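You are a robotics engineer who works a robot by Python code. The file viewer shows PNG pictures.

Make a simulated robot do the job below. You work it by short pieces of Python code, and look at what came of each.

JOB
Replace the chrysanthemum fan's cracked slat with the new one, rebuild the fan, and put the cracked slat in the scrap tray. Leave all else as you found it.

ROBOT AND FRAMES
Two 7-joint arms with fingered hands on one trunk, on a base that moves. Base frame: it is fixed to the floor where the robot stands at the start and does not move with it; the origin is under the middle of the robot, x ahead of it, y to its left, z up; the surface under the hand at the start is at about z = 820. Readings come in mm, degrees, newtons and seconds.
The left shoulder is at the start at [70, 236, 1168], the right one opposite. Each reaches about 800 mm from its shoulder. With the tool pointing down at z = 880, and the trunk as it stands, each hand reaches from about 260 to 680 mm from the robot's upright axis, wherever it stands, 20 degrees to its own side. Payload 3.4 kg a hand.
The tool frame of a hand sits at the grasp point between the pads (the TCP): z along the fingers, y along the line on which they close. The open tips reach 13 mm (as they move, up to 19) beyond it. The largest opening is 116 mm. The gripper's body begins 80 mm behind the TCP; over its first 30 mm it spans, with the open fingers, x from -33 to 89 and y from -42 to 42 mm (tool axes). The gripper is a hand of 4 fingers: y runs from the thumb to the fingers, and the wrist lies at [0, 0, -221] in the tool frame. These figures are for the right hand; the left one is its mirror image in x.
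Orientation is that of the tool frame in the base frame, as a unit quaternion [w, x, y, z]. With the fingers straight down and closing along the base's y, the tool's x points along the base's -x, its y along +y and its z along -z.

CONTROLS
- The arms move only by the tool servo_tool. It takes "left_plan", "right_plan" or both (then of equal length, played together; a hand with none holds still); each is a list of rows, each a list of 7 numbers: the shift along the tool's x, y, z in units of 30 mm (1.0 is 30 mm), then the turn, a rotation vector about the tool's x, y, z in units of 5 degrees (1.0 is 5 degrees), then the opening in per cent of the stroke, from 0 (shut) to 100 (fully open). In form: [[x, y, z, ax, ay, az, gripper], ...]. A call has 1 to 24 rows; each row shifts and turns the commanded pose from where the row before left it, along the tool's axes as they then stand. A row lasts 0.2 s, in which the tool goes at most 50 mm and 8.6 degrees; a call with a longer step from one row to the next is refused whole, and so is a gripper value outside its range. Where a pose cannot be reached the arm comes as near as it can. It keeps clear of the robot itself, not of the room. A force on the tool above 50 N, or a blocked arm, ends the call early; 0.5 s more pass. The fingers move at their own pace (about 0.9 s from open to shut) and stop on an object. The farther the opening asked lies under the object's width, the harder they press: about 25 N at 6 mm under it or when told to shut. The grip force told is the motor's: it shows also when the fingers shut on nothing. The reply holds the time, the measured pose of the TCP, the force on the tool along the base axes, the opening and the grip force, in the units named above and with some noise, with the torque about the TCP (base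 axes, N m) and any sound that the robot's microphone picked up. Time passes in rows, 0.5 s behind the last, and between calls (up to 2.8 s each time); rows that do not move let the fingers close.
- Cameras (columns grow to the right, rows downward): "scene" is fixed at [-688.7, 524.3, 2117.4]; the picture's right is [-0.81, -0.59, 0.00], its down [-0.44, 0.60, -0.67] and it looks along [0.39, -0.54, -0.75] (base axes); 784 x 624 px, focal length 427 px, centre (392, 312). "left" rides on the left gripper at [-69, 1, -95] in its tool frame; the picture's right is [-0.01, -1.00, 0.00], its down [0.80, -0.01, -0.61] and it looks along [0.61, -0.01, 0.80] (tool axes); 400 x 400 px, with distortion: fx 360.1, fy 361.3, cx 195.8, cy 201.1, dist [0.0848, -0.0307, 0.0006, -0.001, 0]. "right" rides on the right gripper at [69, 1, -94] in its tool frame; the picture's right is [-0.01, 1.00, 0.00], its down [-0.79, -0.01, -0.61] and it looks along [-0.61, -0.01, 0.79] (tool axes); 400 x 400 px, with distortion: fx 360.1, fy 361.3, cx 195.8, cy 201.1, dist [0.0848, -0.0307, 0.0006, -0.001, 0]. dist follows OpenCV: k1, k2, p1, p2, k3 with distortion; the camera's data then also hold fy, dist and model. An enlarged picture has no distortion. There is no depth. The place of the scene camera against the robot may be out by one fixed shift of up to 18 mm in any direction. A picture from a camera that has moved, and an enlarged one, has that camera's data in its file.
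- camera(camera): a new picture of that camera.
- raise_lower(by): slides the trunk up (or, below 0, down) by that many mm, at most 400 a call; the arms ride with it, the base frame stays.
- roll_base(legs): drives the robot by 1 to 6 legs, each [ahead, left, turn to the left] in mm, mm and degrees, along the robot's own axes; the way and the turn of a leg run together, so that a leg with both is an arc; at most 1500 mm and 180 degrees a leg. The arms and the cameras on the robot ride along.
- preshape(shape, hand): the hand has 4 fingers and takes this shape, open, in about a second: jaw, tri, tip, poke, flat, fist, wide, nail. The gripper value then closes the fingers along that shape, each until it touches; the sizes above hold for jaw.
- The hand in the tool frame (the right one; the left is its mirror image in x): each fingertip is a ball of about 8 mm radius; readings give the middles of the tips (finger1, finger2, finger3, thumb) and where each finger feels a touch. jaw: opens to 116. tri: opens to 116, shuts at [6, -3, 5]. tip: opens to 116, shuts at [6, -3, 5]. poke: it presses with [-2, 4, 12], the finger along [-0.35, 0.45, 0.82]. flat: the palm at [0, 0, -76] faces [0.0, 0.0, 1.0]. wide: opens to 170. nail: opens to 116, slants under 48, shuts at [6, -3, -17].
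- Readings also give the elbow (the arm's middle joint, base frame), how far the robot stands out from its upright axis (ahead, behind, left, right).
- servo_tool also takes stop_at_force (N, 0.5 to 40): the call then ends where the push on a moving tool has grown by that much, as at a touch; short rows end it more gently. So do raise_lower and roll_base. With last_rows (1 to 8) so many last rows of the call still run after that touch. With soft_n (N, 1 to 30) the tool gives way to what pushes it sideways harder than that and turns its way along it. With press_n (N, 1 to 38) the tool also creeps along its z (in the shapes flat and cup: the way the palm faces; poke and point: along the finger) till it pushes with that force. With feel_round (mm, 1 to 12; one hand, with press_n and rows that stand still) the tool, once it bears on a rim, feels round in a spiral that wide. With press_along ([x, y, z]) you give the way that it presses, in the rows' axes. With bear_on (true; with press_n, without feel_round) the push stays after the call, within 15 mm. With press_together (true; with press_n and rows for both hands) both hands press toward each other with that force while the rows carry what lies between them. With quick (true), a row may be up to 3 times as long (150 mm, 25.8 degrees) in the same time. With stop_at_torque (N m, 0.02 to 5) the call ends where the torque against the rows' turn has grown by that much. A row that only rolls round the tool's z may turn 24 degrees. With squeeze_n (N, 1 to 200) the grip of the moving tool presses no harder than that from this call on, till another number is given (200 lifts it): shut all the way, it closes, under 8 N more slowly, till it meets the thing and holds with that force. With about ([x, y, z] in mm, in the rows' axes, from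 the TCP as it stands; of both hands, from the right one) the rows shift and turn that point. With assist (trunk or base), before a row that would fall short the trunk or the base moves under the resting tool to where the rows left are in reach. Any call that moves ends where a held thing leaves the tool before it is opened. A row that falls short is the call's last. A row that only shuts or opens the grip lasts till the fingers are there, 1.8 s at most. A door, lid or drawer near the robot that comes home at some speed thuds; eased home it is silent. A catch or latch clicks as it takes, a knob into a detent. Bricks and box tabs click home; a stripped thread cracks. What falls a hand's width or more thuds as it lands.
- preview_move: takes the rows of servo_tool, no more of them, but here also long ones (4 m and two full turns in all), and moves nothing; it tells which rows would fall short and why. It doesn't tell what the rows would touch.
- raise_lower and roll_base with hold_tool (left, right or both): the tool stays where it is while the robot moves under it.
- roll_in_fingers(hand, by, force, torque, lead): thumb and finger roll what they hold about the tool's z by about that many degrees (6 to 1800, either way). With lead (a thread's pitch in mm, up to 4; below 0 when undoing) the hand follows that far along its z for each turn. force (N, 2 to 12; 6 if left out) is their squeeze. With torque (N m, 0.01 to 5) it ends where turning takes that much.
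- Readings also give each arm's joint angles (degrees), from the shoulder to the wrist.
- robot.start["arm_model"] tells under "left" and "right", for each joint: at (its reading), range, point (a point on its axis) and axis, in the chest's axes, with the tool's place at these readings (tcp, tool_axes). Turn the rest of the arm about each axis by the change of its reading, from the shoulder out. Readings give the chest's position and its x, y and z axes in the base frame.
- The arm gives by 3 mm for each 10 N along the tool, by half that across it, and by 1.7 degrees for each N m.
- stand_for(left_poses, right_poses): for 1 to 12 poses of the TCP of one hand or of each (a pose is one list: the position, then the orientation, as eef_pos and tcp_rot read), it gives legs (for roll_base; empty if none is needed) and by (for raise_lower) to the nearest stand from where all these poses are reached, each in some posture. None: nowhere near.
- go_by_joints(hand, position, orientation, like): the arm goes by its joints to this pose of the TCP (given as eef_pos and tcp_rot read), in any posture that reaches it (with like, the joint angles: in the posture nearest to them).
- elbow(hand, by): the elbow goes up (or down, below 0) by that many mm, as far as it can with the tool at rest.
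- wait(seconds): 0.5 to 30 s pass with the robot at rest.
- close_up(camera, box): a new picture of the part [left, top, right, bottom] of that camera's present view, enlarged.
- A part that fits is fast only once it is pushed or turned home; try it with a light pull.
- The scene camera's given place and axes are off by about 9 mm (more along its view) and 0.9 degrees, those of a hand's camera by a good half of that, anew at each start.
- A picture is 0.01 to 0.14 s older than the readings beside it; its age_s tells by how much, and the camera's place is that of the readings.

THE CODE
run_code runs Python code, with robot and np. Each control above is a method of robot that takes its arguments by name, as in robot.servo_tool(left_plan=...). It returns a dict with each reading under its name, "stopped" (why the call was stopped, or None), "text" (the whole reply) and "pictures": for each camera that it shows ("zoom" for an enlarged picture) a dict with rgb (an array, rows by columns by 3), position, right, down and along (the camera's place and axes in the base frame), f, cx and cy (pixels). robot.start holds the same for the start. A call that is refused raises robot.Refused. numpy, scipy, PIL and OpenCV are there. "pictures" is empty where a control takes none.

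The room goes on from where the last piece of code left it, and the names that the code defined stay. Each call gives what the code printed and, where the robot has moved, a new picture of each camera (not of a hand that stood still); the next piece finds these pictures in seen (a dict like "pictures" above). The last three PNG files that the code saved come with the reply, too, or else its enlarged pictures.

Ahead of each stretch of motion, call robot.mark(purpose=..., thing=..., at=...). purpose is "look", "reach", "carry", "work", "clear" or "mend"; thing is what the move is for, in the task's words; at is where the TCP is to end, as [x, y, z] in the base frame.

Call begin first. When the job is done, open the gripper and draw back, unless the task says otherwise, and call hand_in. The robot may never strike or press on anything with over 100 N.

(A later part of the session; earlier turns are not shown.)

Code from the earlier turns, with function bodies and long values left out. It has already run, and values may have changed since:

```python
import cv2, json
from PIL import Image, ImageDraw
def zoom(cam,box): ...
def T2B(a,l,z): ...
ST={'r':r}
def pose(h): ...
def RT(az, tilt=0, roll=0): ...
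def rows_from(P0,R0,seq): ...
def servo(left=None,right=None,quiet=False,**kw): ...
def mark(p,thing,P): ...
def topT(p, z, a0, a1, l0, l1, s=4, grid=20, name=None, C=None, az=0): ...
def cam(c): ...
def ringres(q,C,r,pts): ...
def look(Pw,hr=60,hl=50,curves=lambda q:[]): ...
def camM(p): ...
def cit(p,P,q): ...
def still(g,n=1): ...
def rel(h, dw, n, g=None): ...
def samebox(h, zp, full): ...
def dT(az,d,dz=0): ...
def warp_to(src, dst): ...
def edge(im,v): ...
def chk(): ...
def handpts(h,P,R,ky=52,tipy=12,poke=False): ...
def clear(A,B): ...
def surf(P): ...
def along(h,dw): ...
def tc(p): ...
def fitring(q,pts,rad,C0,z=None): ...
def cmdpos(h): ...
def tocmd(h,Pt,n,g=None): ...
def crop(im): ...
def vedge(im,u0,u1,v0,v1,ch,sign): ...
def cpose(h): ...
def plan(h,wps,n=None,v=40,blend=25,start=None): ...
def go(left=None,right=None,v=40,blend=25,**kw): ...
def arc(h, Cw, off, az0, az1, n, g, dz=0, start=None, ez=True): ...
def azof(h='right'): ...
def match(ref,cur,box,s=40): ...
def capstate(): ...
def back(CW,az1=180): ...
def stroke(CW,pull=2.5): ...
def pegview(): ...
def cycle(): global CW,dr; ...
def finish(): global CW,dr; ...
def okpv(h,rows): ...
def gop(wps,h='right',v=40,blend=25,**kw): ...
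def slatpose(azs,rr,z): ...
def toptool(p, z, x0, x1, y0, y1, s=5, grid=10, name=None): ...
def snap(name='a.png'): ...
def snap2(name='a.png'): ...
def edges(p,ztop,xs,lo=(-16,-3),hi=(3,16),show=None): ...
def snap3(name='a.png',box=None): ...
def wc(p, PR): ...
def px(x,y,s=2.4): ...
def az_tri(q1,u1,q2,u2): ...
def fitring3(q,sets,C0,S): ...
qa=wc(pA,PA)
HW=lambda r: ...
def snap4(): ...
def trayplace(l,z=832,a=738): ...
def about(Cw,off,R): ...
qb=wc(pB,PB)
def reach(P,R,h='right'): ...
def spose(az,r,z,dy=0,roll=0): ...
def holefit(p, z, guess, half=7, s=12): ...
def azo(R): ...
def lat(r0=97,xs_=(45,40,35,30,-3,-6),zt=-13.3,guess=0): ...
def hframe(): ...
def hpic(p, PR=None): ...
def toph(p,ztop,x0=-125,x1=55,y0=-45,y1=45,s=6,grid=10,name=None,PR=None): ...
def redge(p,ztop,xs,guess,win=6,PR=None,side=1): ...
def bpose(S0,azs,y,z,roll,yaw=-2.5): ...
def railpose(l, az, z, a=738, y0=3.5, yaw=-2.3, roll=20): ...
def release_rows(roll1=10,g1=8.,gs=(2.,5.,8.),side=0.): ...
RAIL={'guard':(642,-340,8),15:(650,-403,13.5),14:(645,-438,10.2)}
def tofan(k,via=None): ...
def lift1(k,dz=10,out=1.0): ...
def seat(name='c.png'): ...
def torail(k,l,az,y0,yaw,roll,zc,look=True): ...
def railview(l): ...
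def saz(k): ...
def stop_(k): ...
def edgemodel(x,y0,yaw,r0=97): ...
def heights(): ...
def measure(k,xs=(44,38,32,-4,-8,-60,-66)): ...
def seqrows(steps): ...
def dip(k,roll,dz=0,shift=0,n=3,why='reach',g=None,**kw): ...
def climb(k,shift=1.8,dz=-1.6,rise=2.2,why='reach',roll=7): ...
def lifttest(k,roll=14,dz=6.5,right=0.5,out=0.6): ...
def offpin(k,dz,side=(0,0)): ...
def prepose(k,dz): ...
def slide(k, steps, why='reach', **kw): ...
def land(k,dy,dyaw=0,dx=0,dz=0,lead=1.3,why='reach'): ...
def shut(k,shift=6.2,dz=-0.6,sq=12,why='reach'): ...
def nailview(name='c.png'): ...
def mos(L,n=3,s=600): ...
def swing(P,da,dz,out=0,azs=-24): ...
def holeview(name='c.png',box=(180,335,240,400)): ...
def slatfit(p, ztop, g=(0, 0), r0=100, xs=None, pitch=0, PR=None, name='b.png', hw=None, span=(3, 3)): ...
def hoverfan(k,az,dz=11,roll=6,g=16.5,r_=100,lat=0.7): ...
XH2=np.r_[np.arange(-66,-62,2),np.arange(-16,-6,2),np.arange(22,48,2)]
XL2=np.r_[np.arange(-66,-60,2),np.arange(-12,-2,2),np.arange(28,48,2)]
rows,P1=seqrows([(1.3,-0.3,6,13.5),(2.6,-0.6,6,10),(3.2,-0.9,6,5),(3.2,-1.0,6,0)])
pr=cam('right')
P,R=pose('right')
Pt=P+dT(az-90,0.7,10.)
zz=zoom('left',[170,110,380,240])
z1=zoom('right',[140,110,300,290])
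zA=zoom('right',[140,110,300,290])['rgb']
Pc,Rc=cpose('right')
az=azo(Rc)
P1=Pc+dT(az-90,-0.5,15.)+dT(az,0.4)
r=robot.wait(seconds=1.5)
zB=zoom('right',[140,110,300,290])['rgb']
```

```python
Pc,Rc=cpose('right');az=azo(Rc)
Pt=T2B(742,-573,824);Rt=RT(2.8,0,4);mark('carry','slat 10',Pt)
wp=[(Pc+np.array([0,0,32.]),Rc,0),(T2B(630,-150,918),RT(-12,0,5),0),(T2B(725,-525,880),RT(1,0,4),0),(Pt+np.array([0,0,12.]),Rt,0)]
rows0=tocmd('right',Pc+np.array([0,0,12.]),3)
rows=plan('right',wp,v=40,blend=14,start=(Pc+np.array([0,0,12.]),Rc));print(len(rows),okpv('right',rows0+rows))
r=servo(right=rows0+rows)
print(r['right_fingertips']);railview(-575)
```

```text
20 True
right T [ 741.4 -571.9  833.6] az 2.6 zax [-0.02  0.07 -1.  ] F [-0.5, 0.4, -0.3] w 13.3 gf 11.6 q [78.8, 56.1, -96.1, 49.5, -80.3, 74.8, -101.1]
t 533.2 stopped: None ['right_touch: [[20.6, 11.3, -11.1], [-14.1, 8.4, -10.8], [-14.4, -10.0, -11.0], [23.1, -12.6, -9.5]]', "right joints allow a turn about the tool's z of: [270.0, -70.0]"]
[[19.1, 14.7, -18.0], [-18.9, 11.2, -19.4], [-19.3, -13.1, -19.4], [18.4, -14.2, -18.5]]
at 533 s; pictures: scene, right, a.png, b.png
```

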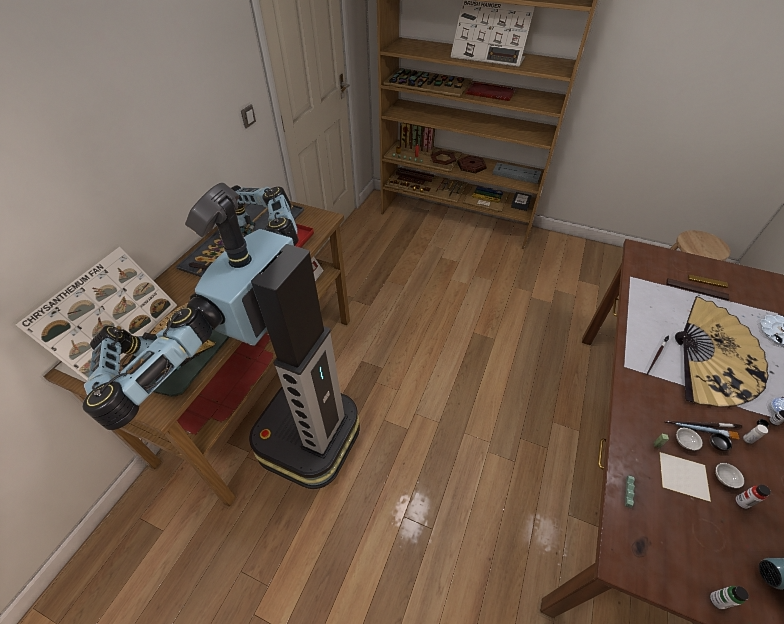

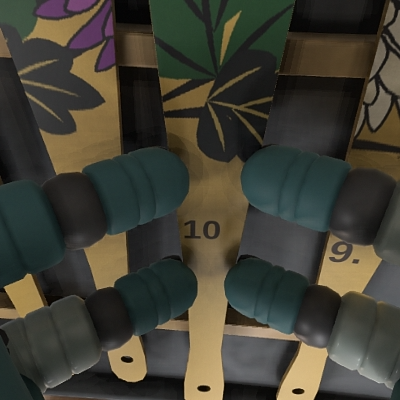

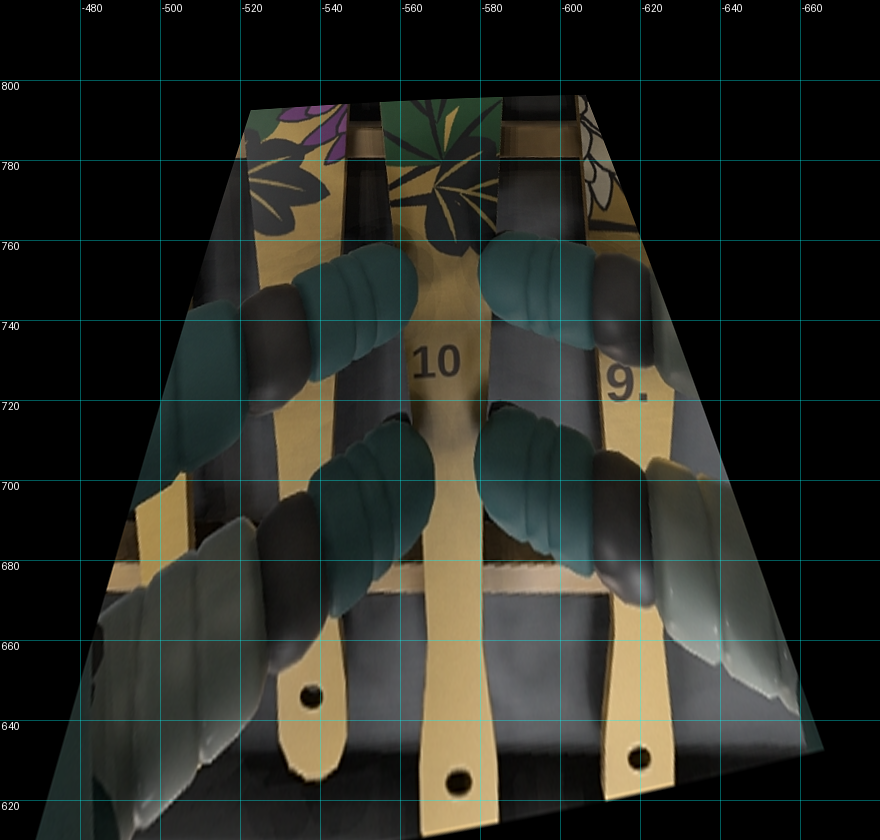

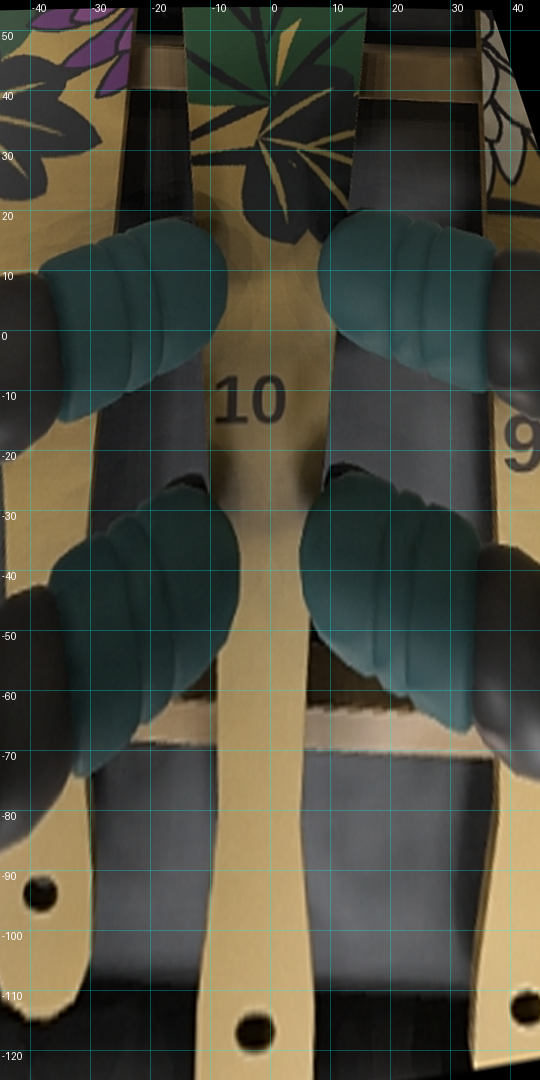

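```python
def setdown(k,Pt,Rt,n=4,g=18):
    mark('carry','slat %s'%k,Pt)
    Pc,Rc=cpose('right')
    r=servo(right=plan('right',[(Pt+np.array([0,0,5.]),Rt,0),(Pt,Rt,0)],n=n,blend=3),stop_at_force=8);print(r['right_fingertips'])
    mark('clear','slat %s'%k,Pt+np.array([0,0,14.]))
    Pc,Rc=cpose('right')
    r=servo(right=rows_from(Pc,Rc,[(Pc,Rc,8),(Pc+np.array([0,0,.6]),Rc,g-1),(Pc+np.array([0,0,1.5]),Rc,g),(Pc+np.array([0,0,6.]),Rc,g),(Pc+np.array([0,0,14.]),Rc,g-1)]));print(r['right_fingertips']);return r
r=setdown(10,T2B(742,-577.5,823.5),RT(2.2,0.7,4))
railview(-575)
```

```text
right T [ 744.22 -578.07  823.8 ] az 2.4 zax [-0.01  0.07 -1.  ] F [0.4, 0.2, 0.0] w 13.3 gf 11.2 q [77.5, 55.1, -95.8, 46.9, -79.9, 73.4, -102.8]
t 534.5 stopped: None ['right_touch: [[21.3, 11.0, -11.0], [-14.2, 7.7, -11.5], [-14.5, -10.6, -10.7], [23.1, -12.0, -9.9]]', "right joints allow a turn about the tool's z of: [270.0, -70.0]"]
[[19.1, 14.7, -18.0], [-18.9, 11.2, -19.4], [-19.3, -13.1, -19.4], [18.4, -14.2, -18.5]]
right T [ 741.35 -577.63  838.3 ] az 2.4 zax [-0.01  0.07 -1.  ] F [0.6, -0.1, 0.1] w 19.3 gf 0.2 q [79.0, 56.7, -95.7, 49.4, -80.6, 74.7, -101.8]
t 536.4 stopped: None ["right joints allow a turn about the tool's z of: [270.0, -70.0]"]
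[[19.1, 18.0, -16.6], [-19.0, 17.8, -16.7], [-18.6, -17.8, -17.3], [19.1, -18.3, -17.0]]
at 536 s; pictures: scene, right, a.png, b.png
```

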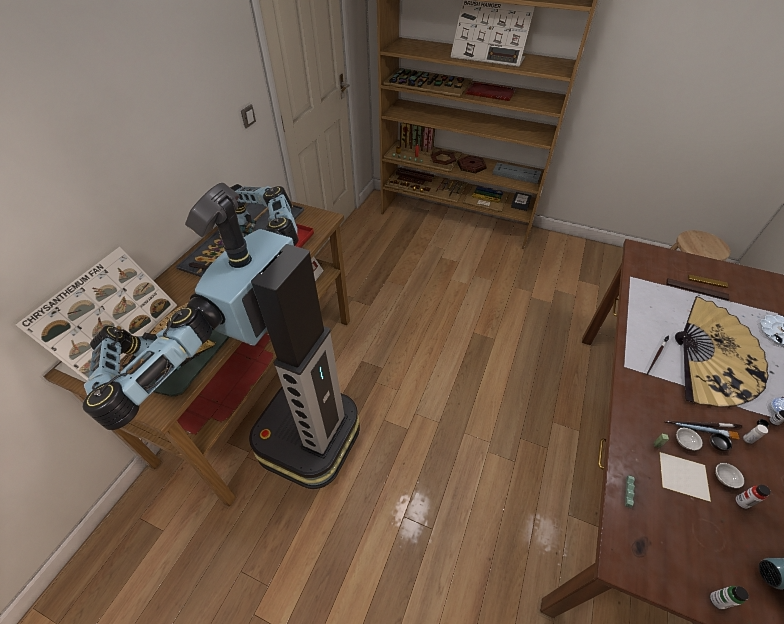

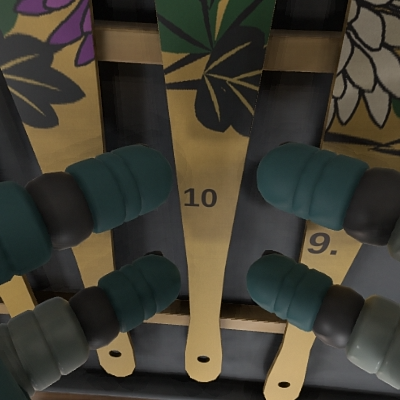

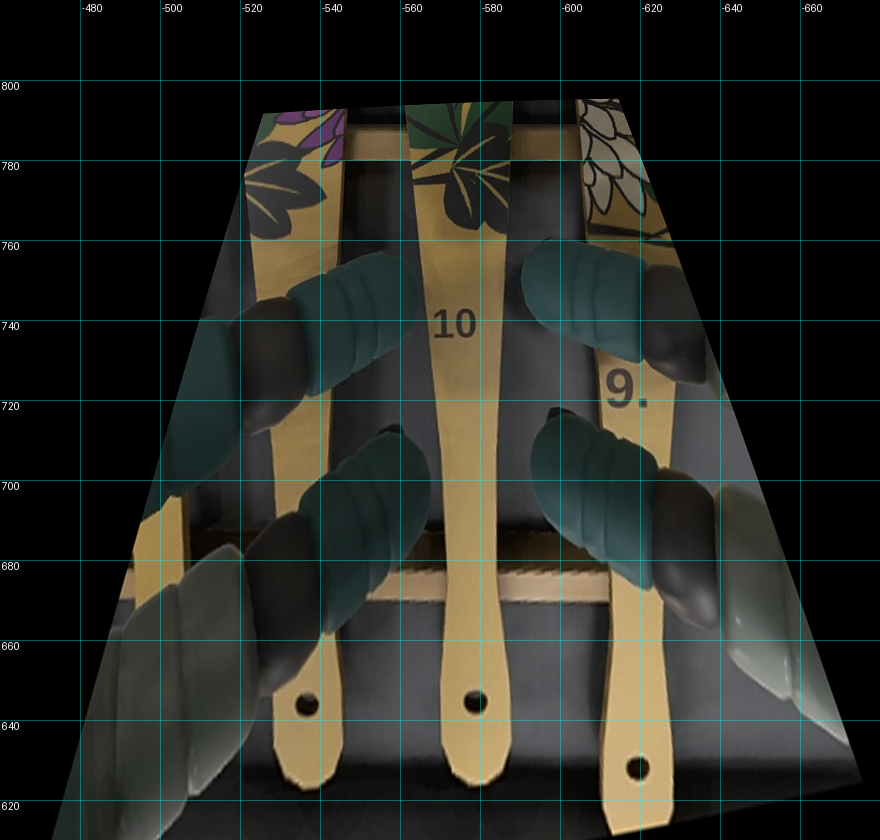

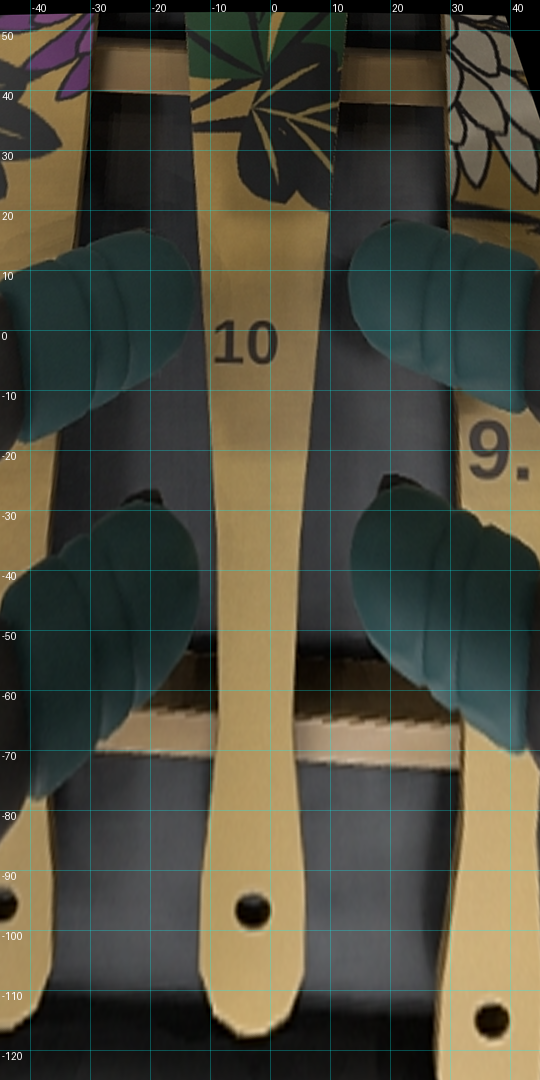

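```python
RAIL[10]=(644.5,-578.7,1.6);RAIL['new']=(628.5,-619.7,1.0)
zs=zoom('scene',[165,180,325,300]);Image.fromarray(cv2.resize(zs['rgb'],(1400,1114))).save('a.png')
ims=[]
for q_ in (qa,qb): ims.append(topT(q_,836.8,600,830,-400,-220,3.5,20))
W=Image.new('RGB',(ims[0].width*2,ims[0].height));W.paste(ims[0],(0,0));W.paste(ims[1],(ims[0].width,0));W.save('b.png')
for l in (-660,-680):
    P,R=cpose('right');rows=rows_from(P,R,[(T2B(725,l,826),RT(0),17)]);print(l,robot.preview_move(right_plan=rows)['text'][:300])
```

```text
-660 every row is in reach
right fingertips at the last pose, as now bent (base frame): [[874.0, -499.0, 843.0], [837.0, -507.0, 843.0], [829.0, -472.0, 843.0], [866.0, -464.0, 843.0]]
-680 right hand would fall short: row 1 (row 1: the arm is stretched; short by 20.0 mm and 1.0 degrees; the last pose is in reach with the trunk moved by -50.0 mm; with assist the robot looks for a place from which the rows are in reach)
right fingertips at the last pose, as now bent (base frame): [[878.
at 536 s; pictures: scene, a.png, b.png
```

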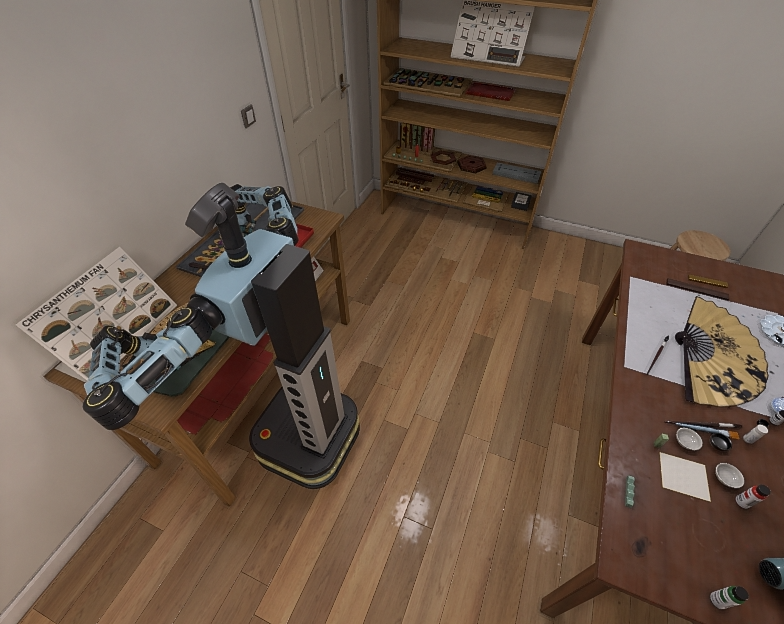

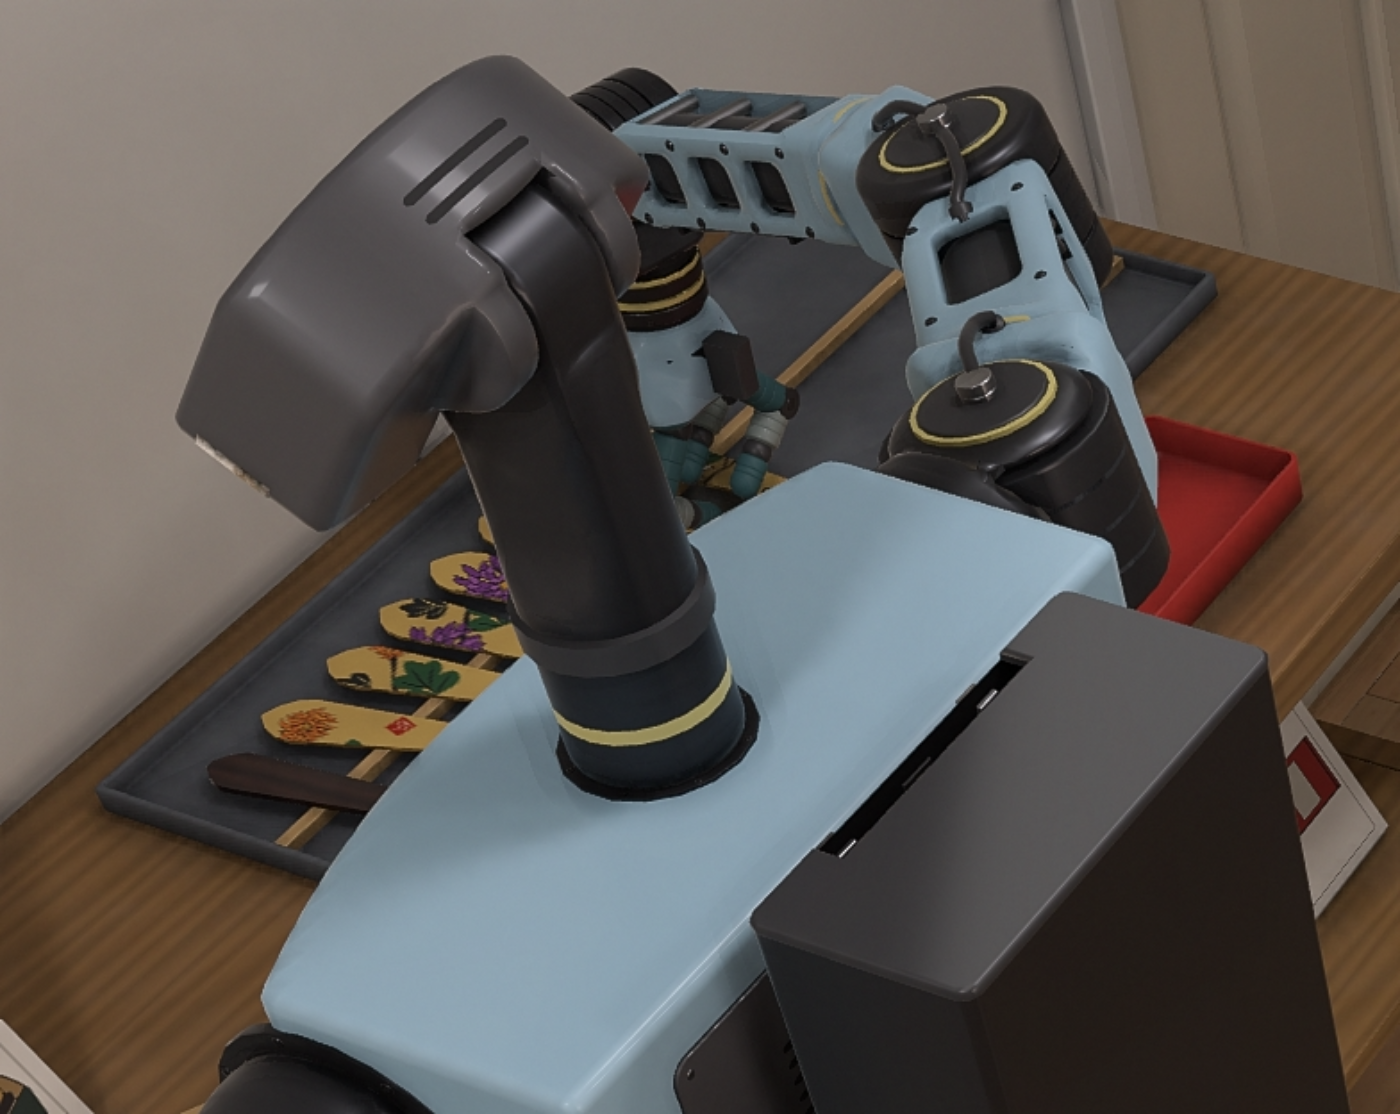

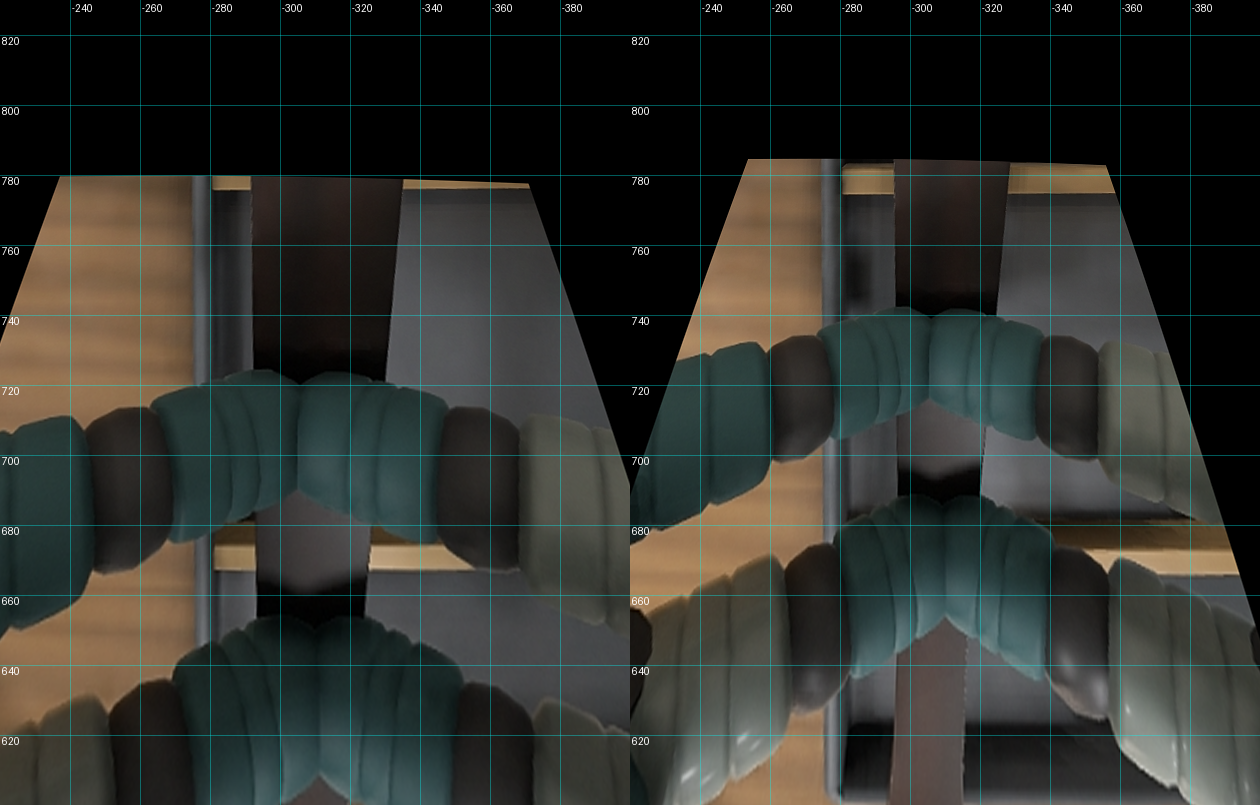

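```python
P,R=cpose('right')
for a,l,z,ro in ((731,-660,824,4),(731,-660,845,4),(728,-659,860,4)):
    rows=rows_from(P,R,[(T2B(a,l,z),RT(0,0,ro),17)]);print(a,l,z,robot.preview_move(right_plan=rows)['text'][:120].split('\n')[0])
PIN4=T2B(459.5,25.6,0)
r=hoverfan(9,-6.6,dz=8,r_=97.5,lat=1.8)
print(r['right_fingertips']);heights()
pr=cam('right');f=slatfit(pr,stop_(9)-1.7,xs=XH2,g=(0,0),r0=98)
P,R=pose('right');az=azo(R);Pc=cmdpos('right');print('cmd-act',(Pc-P)@dT(az,1),(Pc-P)@dT(az-90,1),(Pc-P)[2])
```

```text
731 -660 824 right hand would fall short: row 1 (row 1: the arm is stretched; short by 21.0 mm and 1.0 degrees; the last pose is in r
731 -660 845 right hand would fall short: row 1 (row 1: the arm is stretched; short by 14.0 mm and 0.0 degrees; the last pose is in r
728 -659 860 every row is in reach
right T [557.58  14.   854.5 ] az -6.9 zax [-0.01  0.1  -0.99] F [-0.6, 0.0, 0.6] w 19.3 gf 0.1 q [83.6, 5.1, -101.7, 99.8, -99.6, 73.5, 12.7]
t 541.2 stopped: None ["right joints allow a turn about the tool's z of: [160.0, -180.0]"]
[[19.1, 18.0, -16.6], [-19.0, 17.8, -16.7], [-18.6, -17.8, -17.3], [19.1, -18.3, -17.0]]
tips (y,z): [(19.5, 869.2), (19.4, 869.4), (-16.0, 873.5), (-16.5, 873.2)]
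centre y0 0.64 yaw 0.37 width scale 1.018 score 62
cmd-act 0.463406600220481 0.7950479632286975 0.6747230800432362
at 541 s; pictures: scene, right, b.png
```

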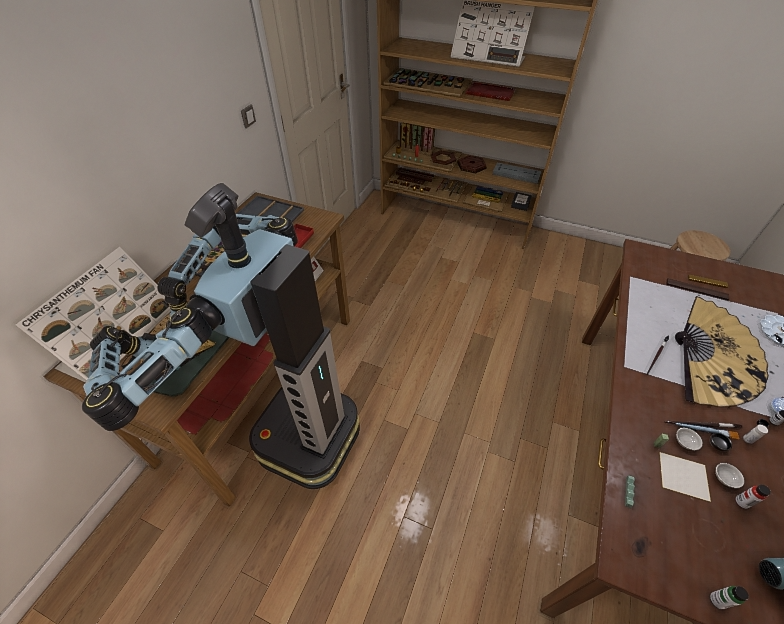

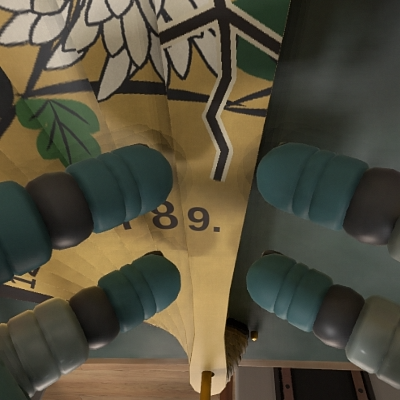

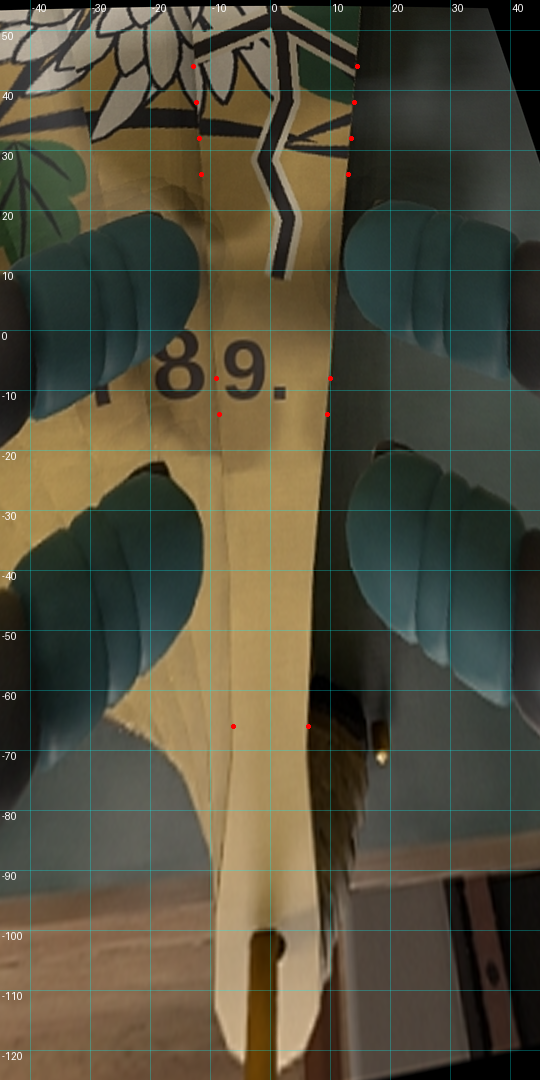

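```python
P,R=pose('right');az=azo(R)
Pt=P*np.array([1,1,0])+dT(az-90,1.4,846.4)+dT(az,-1.5);Rt=RT(az-0.2,0.4,6.2)
mark('reach','cracked slat',Pt)
rows=rows_from(*cpose('right'),[(Pt+np.array([0,0,5.5]),Rt,16.5),(Pt+np.array([0,0,2.5]),Rt,16.5),(Pt,Rt,16.5)])
r=servo(right=rows,stop_at_force=8);print(r['right_fingertips']);heights()
pr=cam('right');f=slatfit(pr,stop_(9)-1.7,xs=XL2,g=(0,0),r0=98)
z1=zoom('right',[140,110,300,290]);Image.fromarray(cv2.resize(z1['rgb'],(900,900))).save('c.png')
P,R=pose('right');Pc=cmdpos('right');print('cmd-act',(Pc-P)@dT(az,1),(Pc-P)@dT(az-90,1),(Pc-P)[2])
```

```text
right T [555.86  14.08 847.9 ] az -6.9 zax [-0.    0.12 -0.99] F [0.2, 0.0, 1.1] w 19.6 gf 0.0 q [83.0, 5.4, -102.6, 100.6, -101.6, 72.0, 13.7]
t 542.1 stopped: None ['right_touch: [-, -, [-22.4, -15.0, -8.4], [17.1, -16.5, -7.4]]', "right joints allow a turn about the tool's z of: [160.0, -180.0]"]
[[19.1, 18.0, -16.6], [-19.0, 17.8, -16.7], [-19.2, -17.2, -18.0], [19.1, -18.3, -17.0]]
tips (y,z): [(19.8, 862.5), (19.6, 862.3), (-15.0, 867.6), (-16.2, 867.0)]
centre y0 0.47 yaw 0.44 width scale 1.013 score 61
cmd-act 0.4298559746438426 0.9972025458495969 -1.6014032768129027
at 542 s; pictures: scene, right, b.png, c.png
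```

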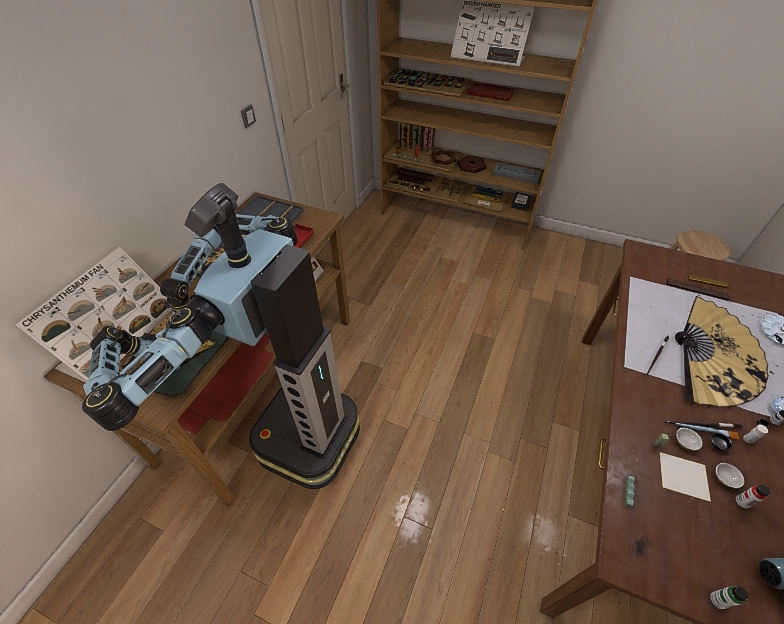

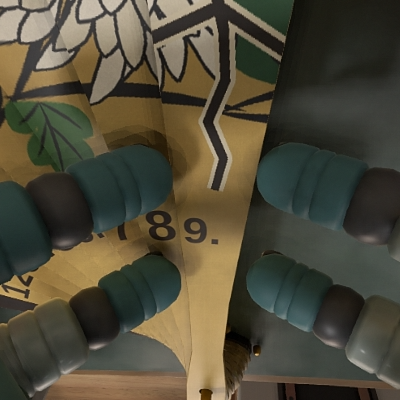

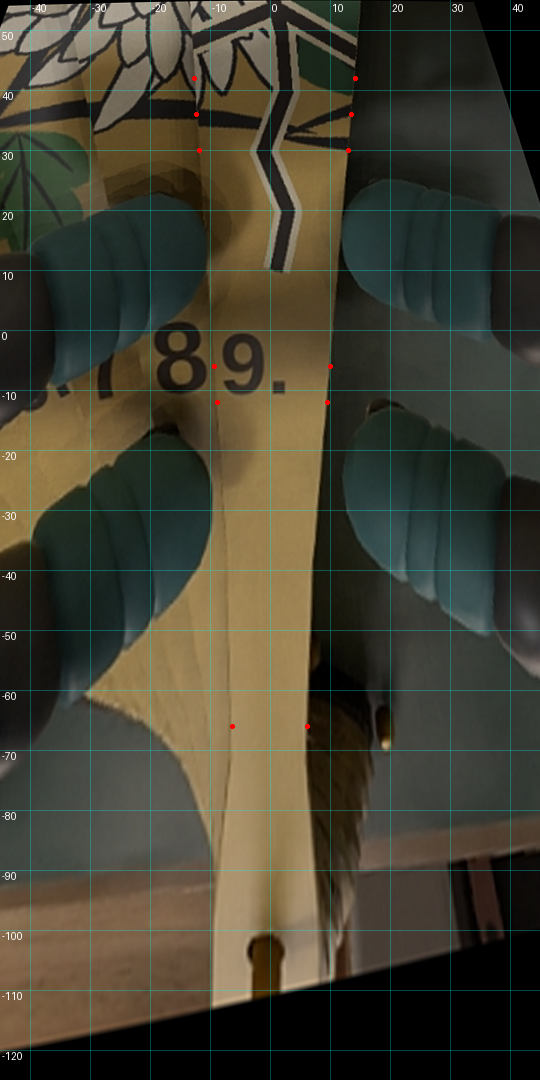

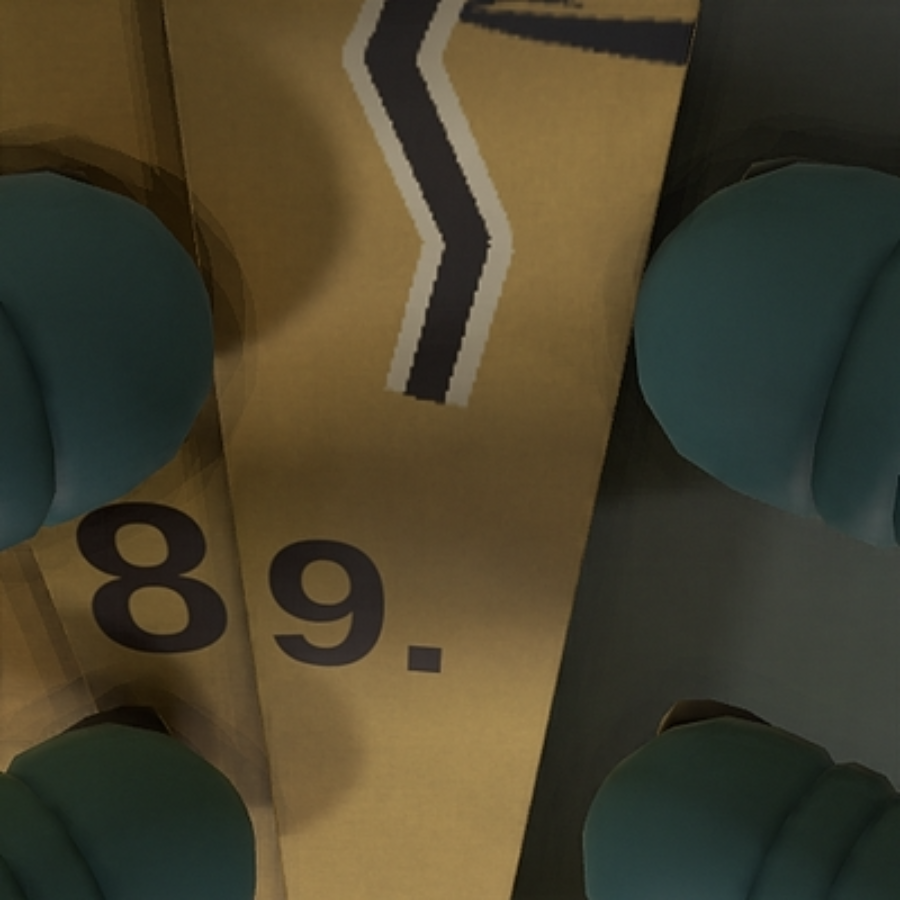

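```python
rows,P1=seqrows([(0.6,-0.3,6.4,13.5),(1.6,-0.5,6.4,10),(2.2,-0.8,6.4,5),(2.2,-0.8,6.4,0)])
mark('reach','cracked slat',P1)
r=servo(right=rows+still(0,2),squeeze_n=12);print(r['right_fingertips']);heights()
z1=zoom('right',[140,110,300,290])['rgb']
ft=np.array(r['right_fingertips']);ok=r['right_grasp_force']>9 and ft[0,1]-ft[3,1]>25 and ft[1,1]-ft[2,1]>20;print('ok',ok)
if ok:
    P,R=pose('right');az=azo(R);Pt=P+dT(az-90,0.3,10.)
    mark('carry','cracked slat',Pt)
    r=servo(right=plan('right',[(Pt,RT(az,0.2,6.4),0)],n=4),stop_at_force=12);print(r['right_fingertips']);heights()
holeview(box=(180,350,240,400))
zz=zoom('left',[170,110,380,240]);Image.fromarray(cv2.resize(zz['rgb'][::-1,::-1],(800,800))).save('a.png')
zA=zoom('right',[140,110,300,290])['rgb'];Image.fromarray(np.hstack([cv2.resize(z1,(800,800)),cv2.resize(zA,(800,800))])).save('b.png')
```

```text
right T [556.54  15.77 847.1 ] az -7.0 zax [-0.01  0.11 -0.99] F [-1.6, -4.1, 8.5] w 13.9 gf 12.4 q [82.9, 4.9, -102.4, 99.4, -100.9, 72.4, 13.1]
t 544.0 stopped: None ['right_touch: [[20.4, 11.1, -12.0], [-14.9, 8.4, -12.1], [-14.3, -9.7, -10.4], [23.2, -12.4, -10.4]]', "right joints allow a turn about the tool's z of: [160.0, -180.0]"]
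[[19.4, 13.2, -19.1], [-18.2, 11.9, -19.6], [-18.9, -12.5, -19.1], [18.2, -14.4, -19.1]]
tips (y,z): [(15.2, 864.7), (13.9, 865.2), (-10.4, 867.4), (-12.3, 867.7)]
ok True
right T [556.68  16.36 856.9 ] az -7.1 zax [-0.01  0.1  -0.99] F [-1.5, -2.5, -0.6] w 13.1 gf 12.1 q [83.7, 5.0, -101.3, 99.9, -99.8, 73.4, 13.3]
t 545.3 stopped: None ['right_touch: [[21.5, 11.6, -10.9], [-13.8, 9.2, -10.7], [-14.0, -8.9, -10.9], [23.7, -11.7, -9.9]]', "right joints allow a turn about the tool's z of: [160.0, -180.0]"]
[[18.8, 14.8, -17.6], [-18.9, 11.8, -19.1], [-18.9, -12.5, -19.1], [18.2, -14.4, -19.1]]
tips (y,z): [(16.6, 872.8), (13.8, 874.7), (-10.4, 877.3), (-12.3, 877.4)]
at 545 s; pictures: scene, right, c.png, a.png, b.png
```

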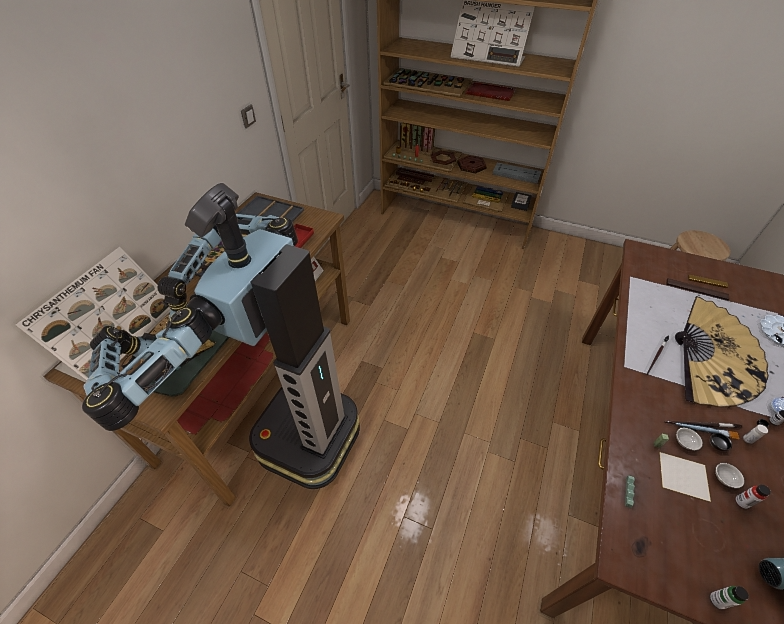

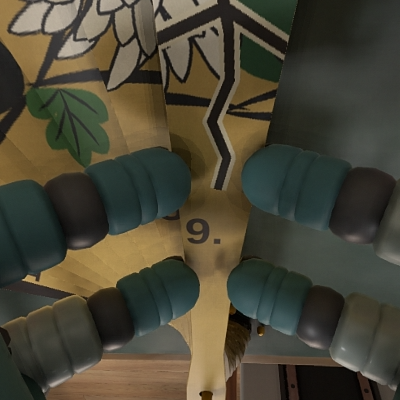

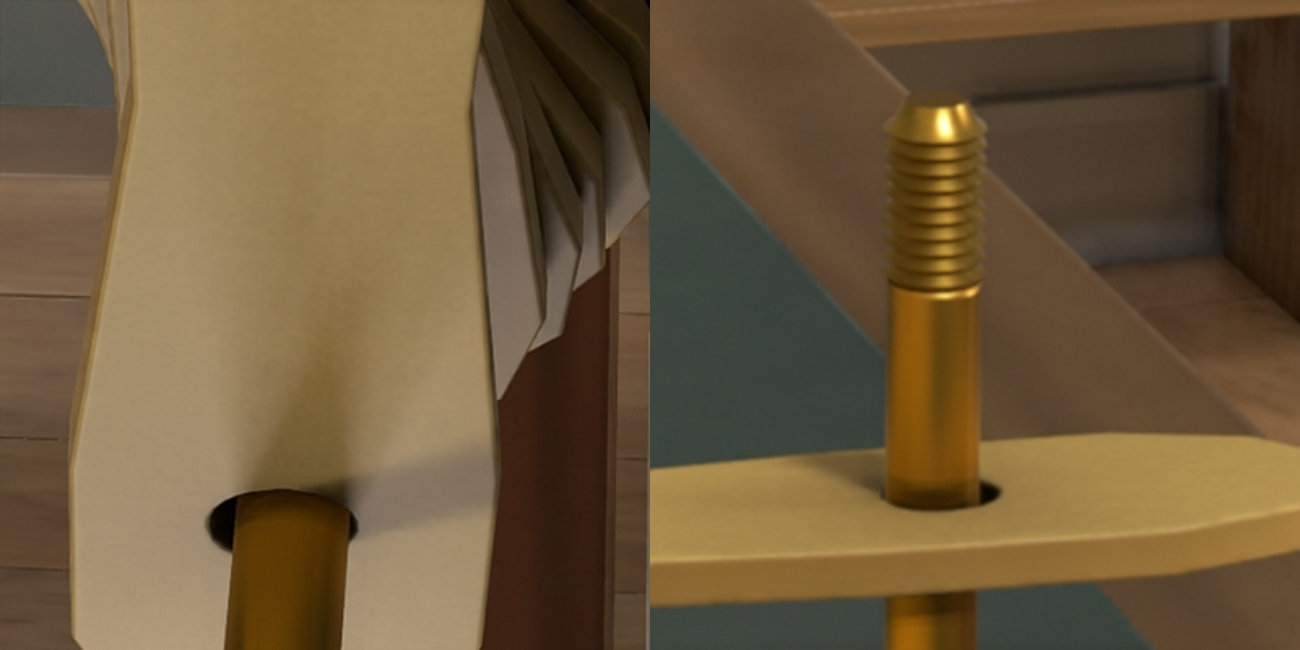

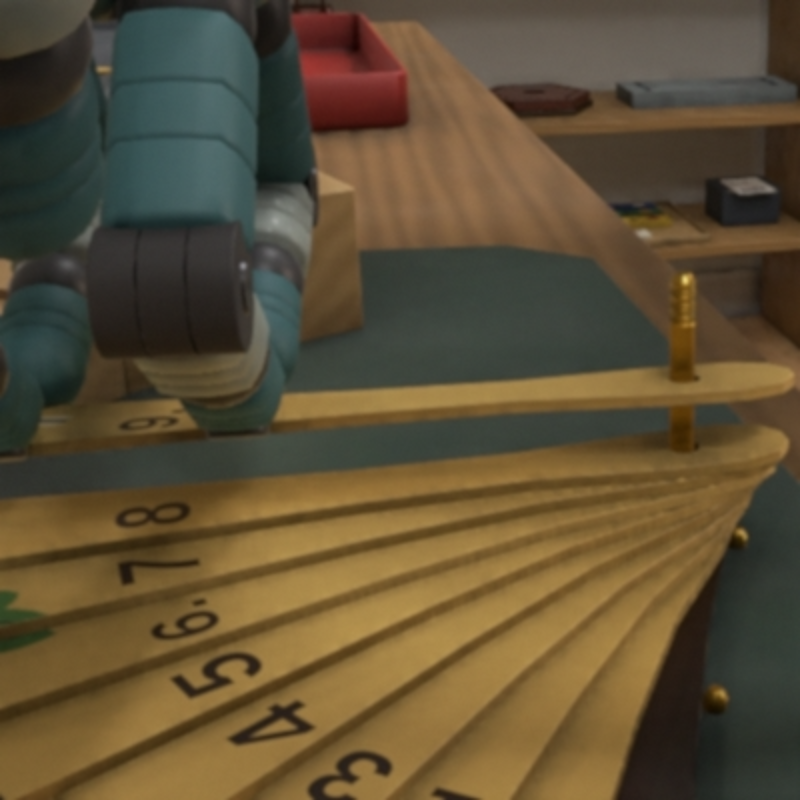

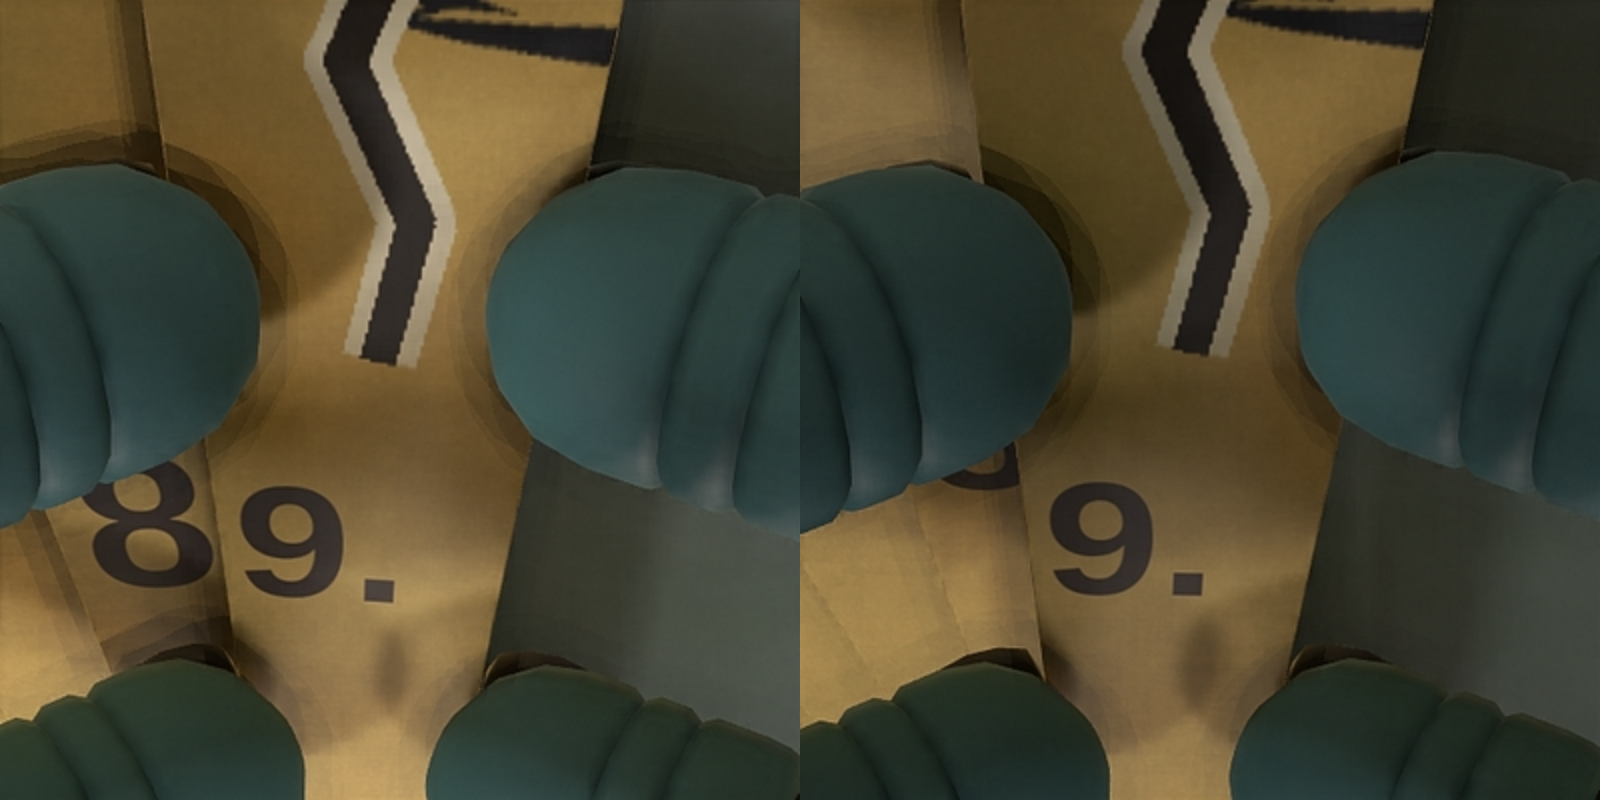

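```python
Pc,Rc=cpose('right');az=azo(Rc)
P1=Pc+dT(az-90,1.2,15.)+dT(az,0.4);mark('carry','cracked slat',P1)
rows=rows_from(Pc,Rc,[(Pc+dT(az-90,1.0,2.)+dT(az,0.3),Rc,0),(P1-np.array([0,0,8.5]),Rc,0),(P1-np.array([0,0,4.]),Rc,0),(P1,Rc,0)])
r=servo(right=rows,stop_at_force=8);print(r['right_fingertips'])
holeview(box=(180,350,240,400))
zB=zoom('right',[140,110,300,290])['rgb'];print(match(zA,zB,(115,235,210,305),20),match(zA,zB,(150,20,250,130),20))
Image.fromarray(np.hstack([cv2.resize(zA,(800,800)),cv2.resize(zB,(800,800))])).save('b.png')
```

```text
right T [555.3   14.31 871.  ] az -6.9 zax [-0.01  0.11 -0.99] F [0.4, 0.6, 0.2] w 13.0 gf 12.1 q [85.1, 5.8, -99.9, 101.6, -98.6, 74.7, 13.5]
t 547.3 stopped: None ['right_touch: [[21.2, 12.4, -10.9], [-13.7, 9.7, -10.7], [-14.1, -9.5, -11.2], [22.7, -10.7, -9.8]]', "right joints allow a turn about the tool's z of: [160.0, -180.0]"]
[[18.8, 14.8, -17.6], [-18.9, 11.8, -19.1], [-18.9, -12.5, -19.1], [18.2, -14.4, -19.1]]
(array([-1.89, -1.33]), 0.9777708649635315) (array([-2.72, -0.68]), 0.9869322776794434)
at 547 s; pictures: scene, right, c.png, b.png
```

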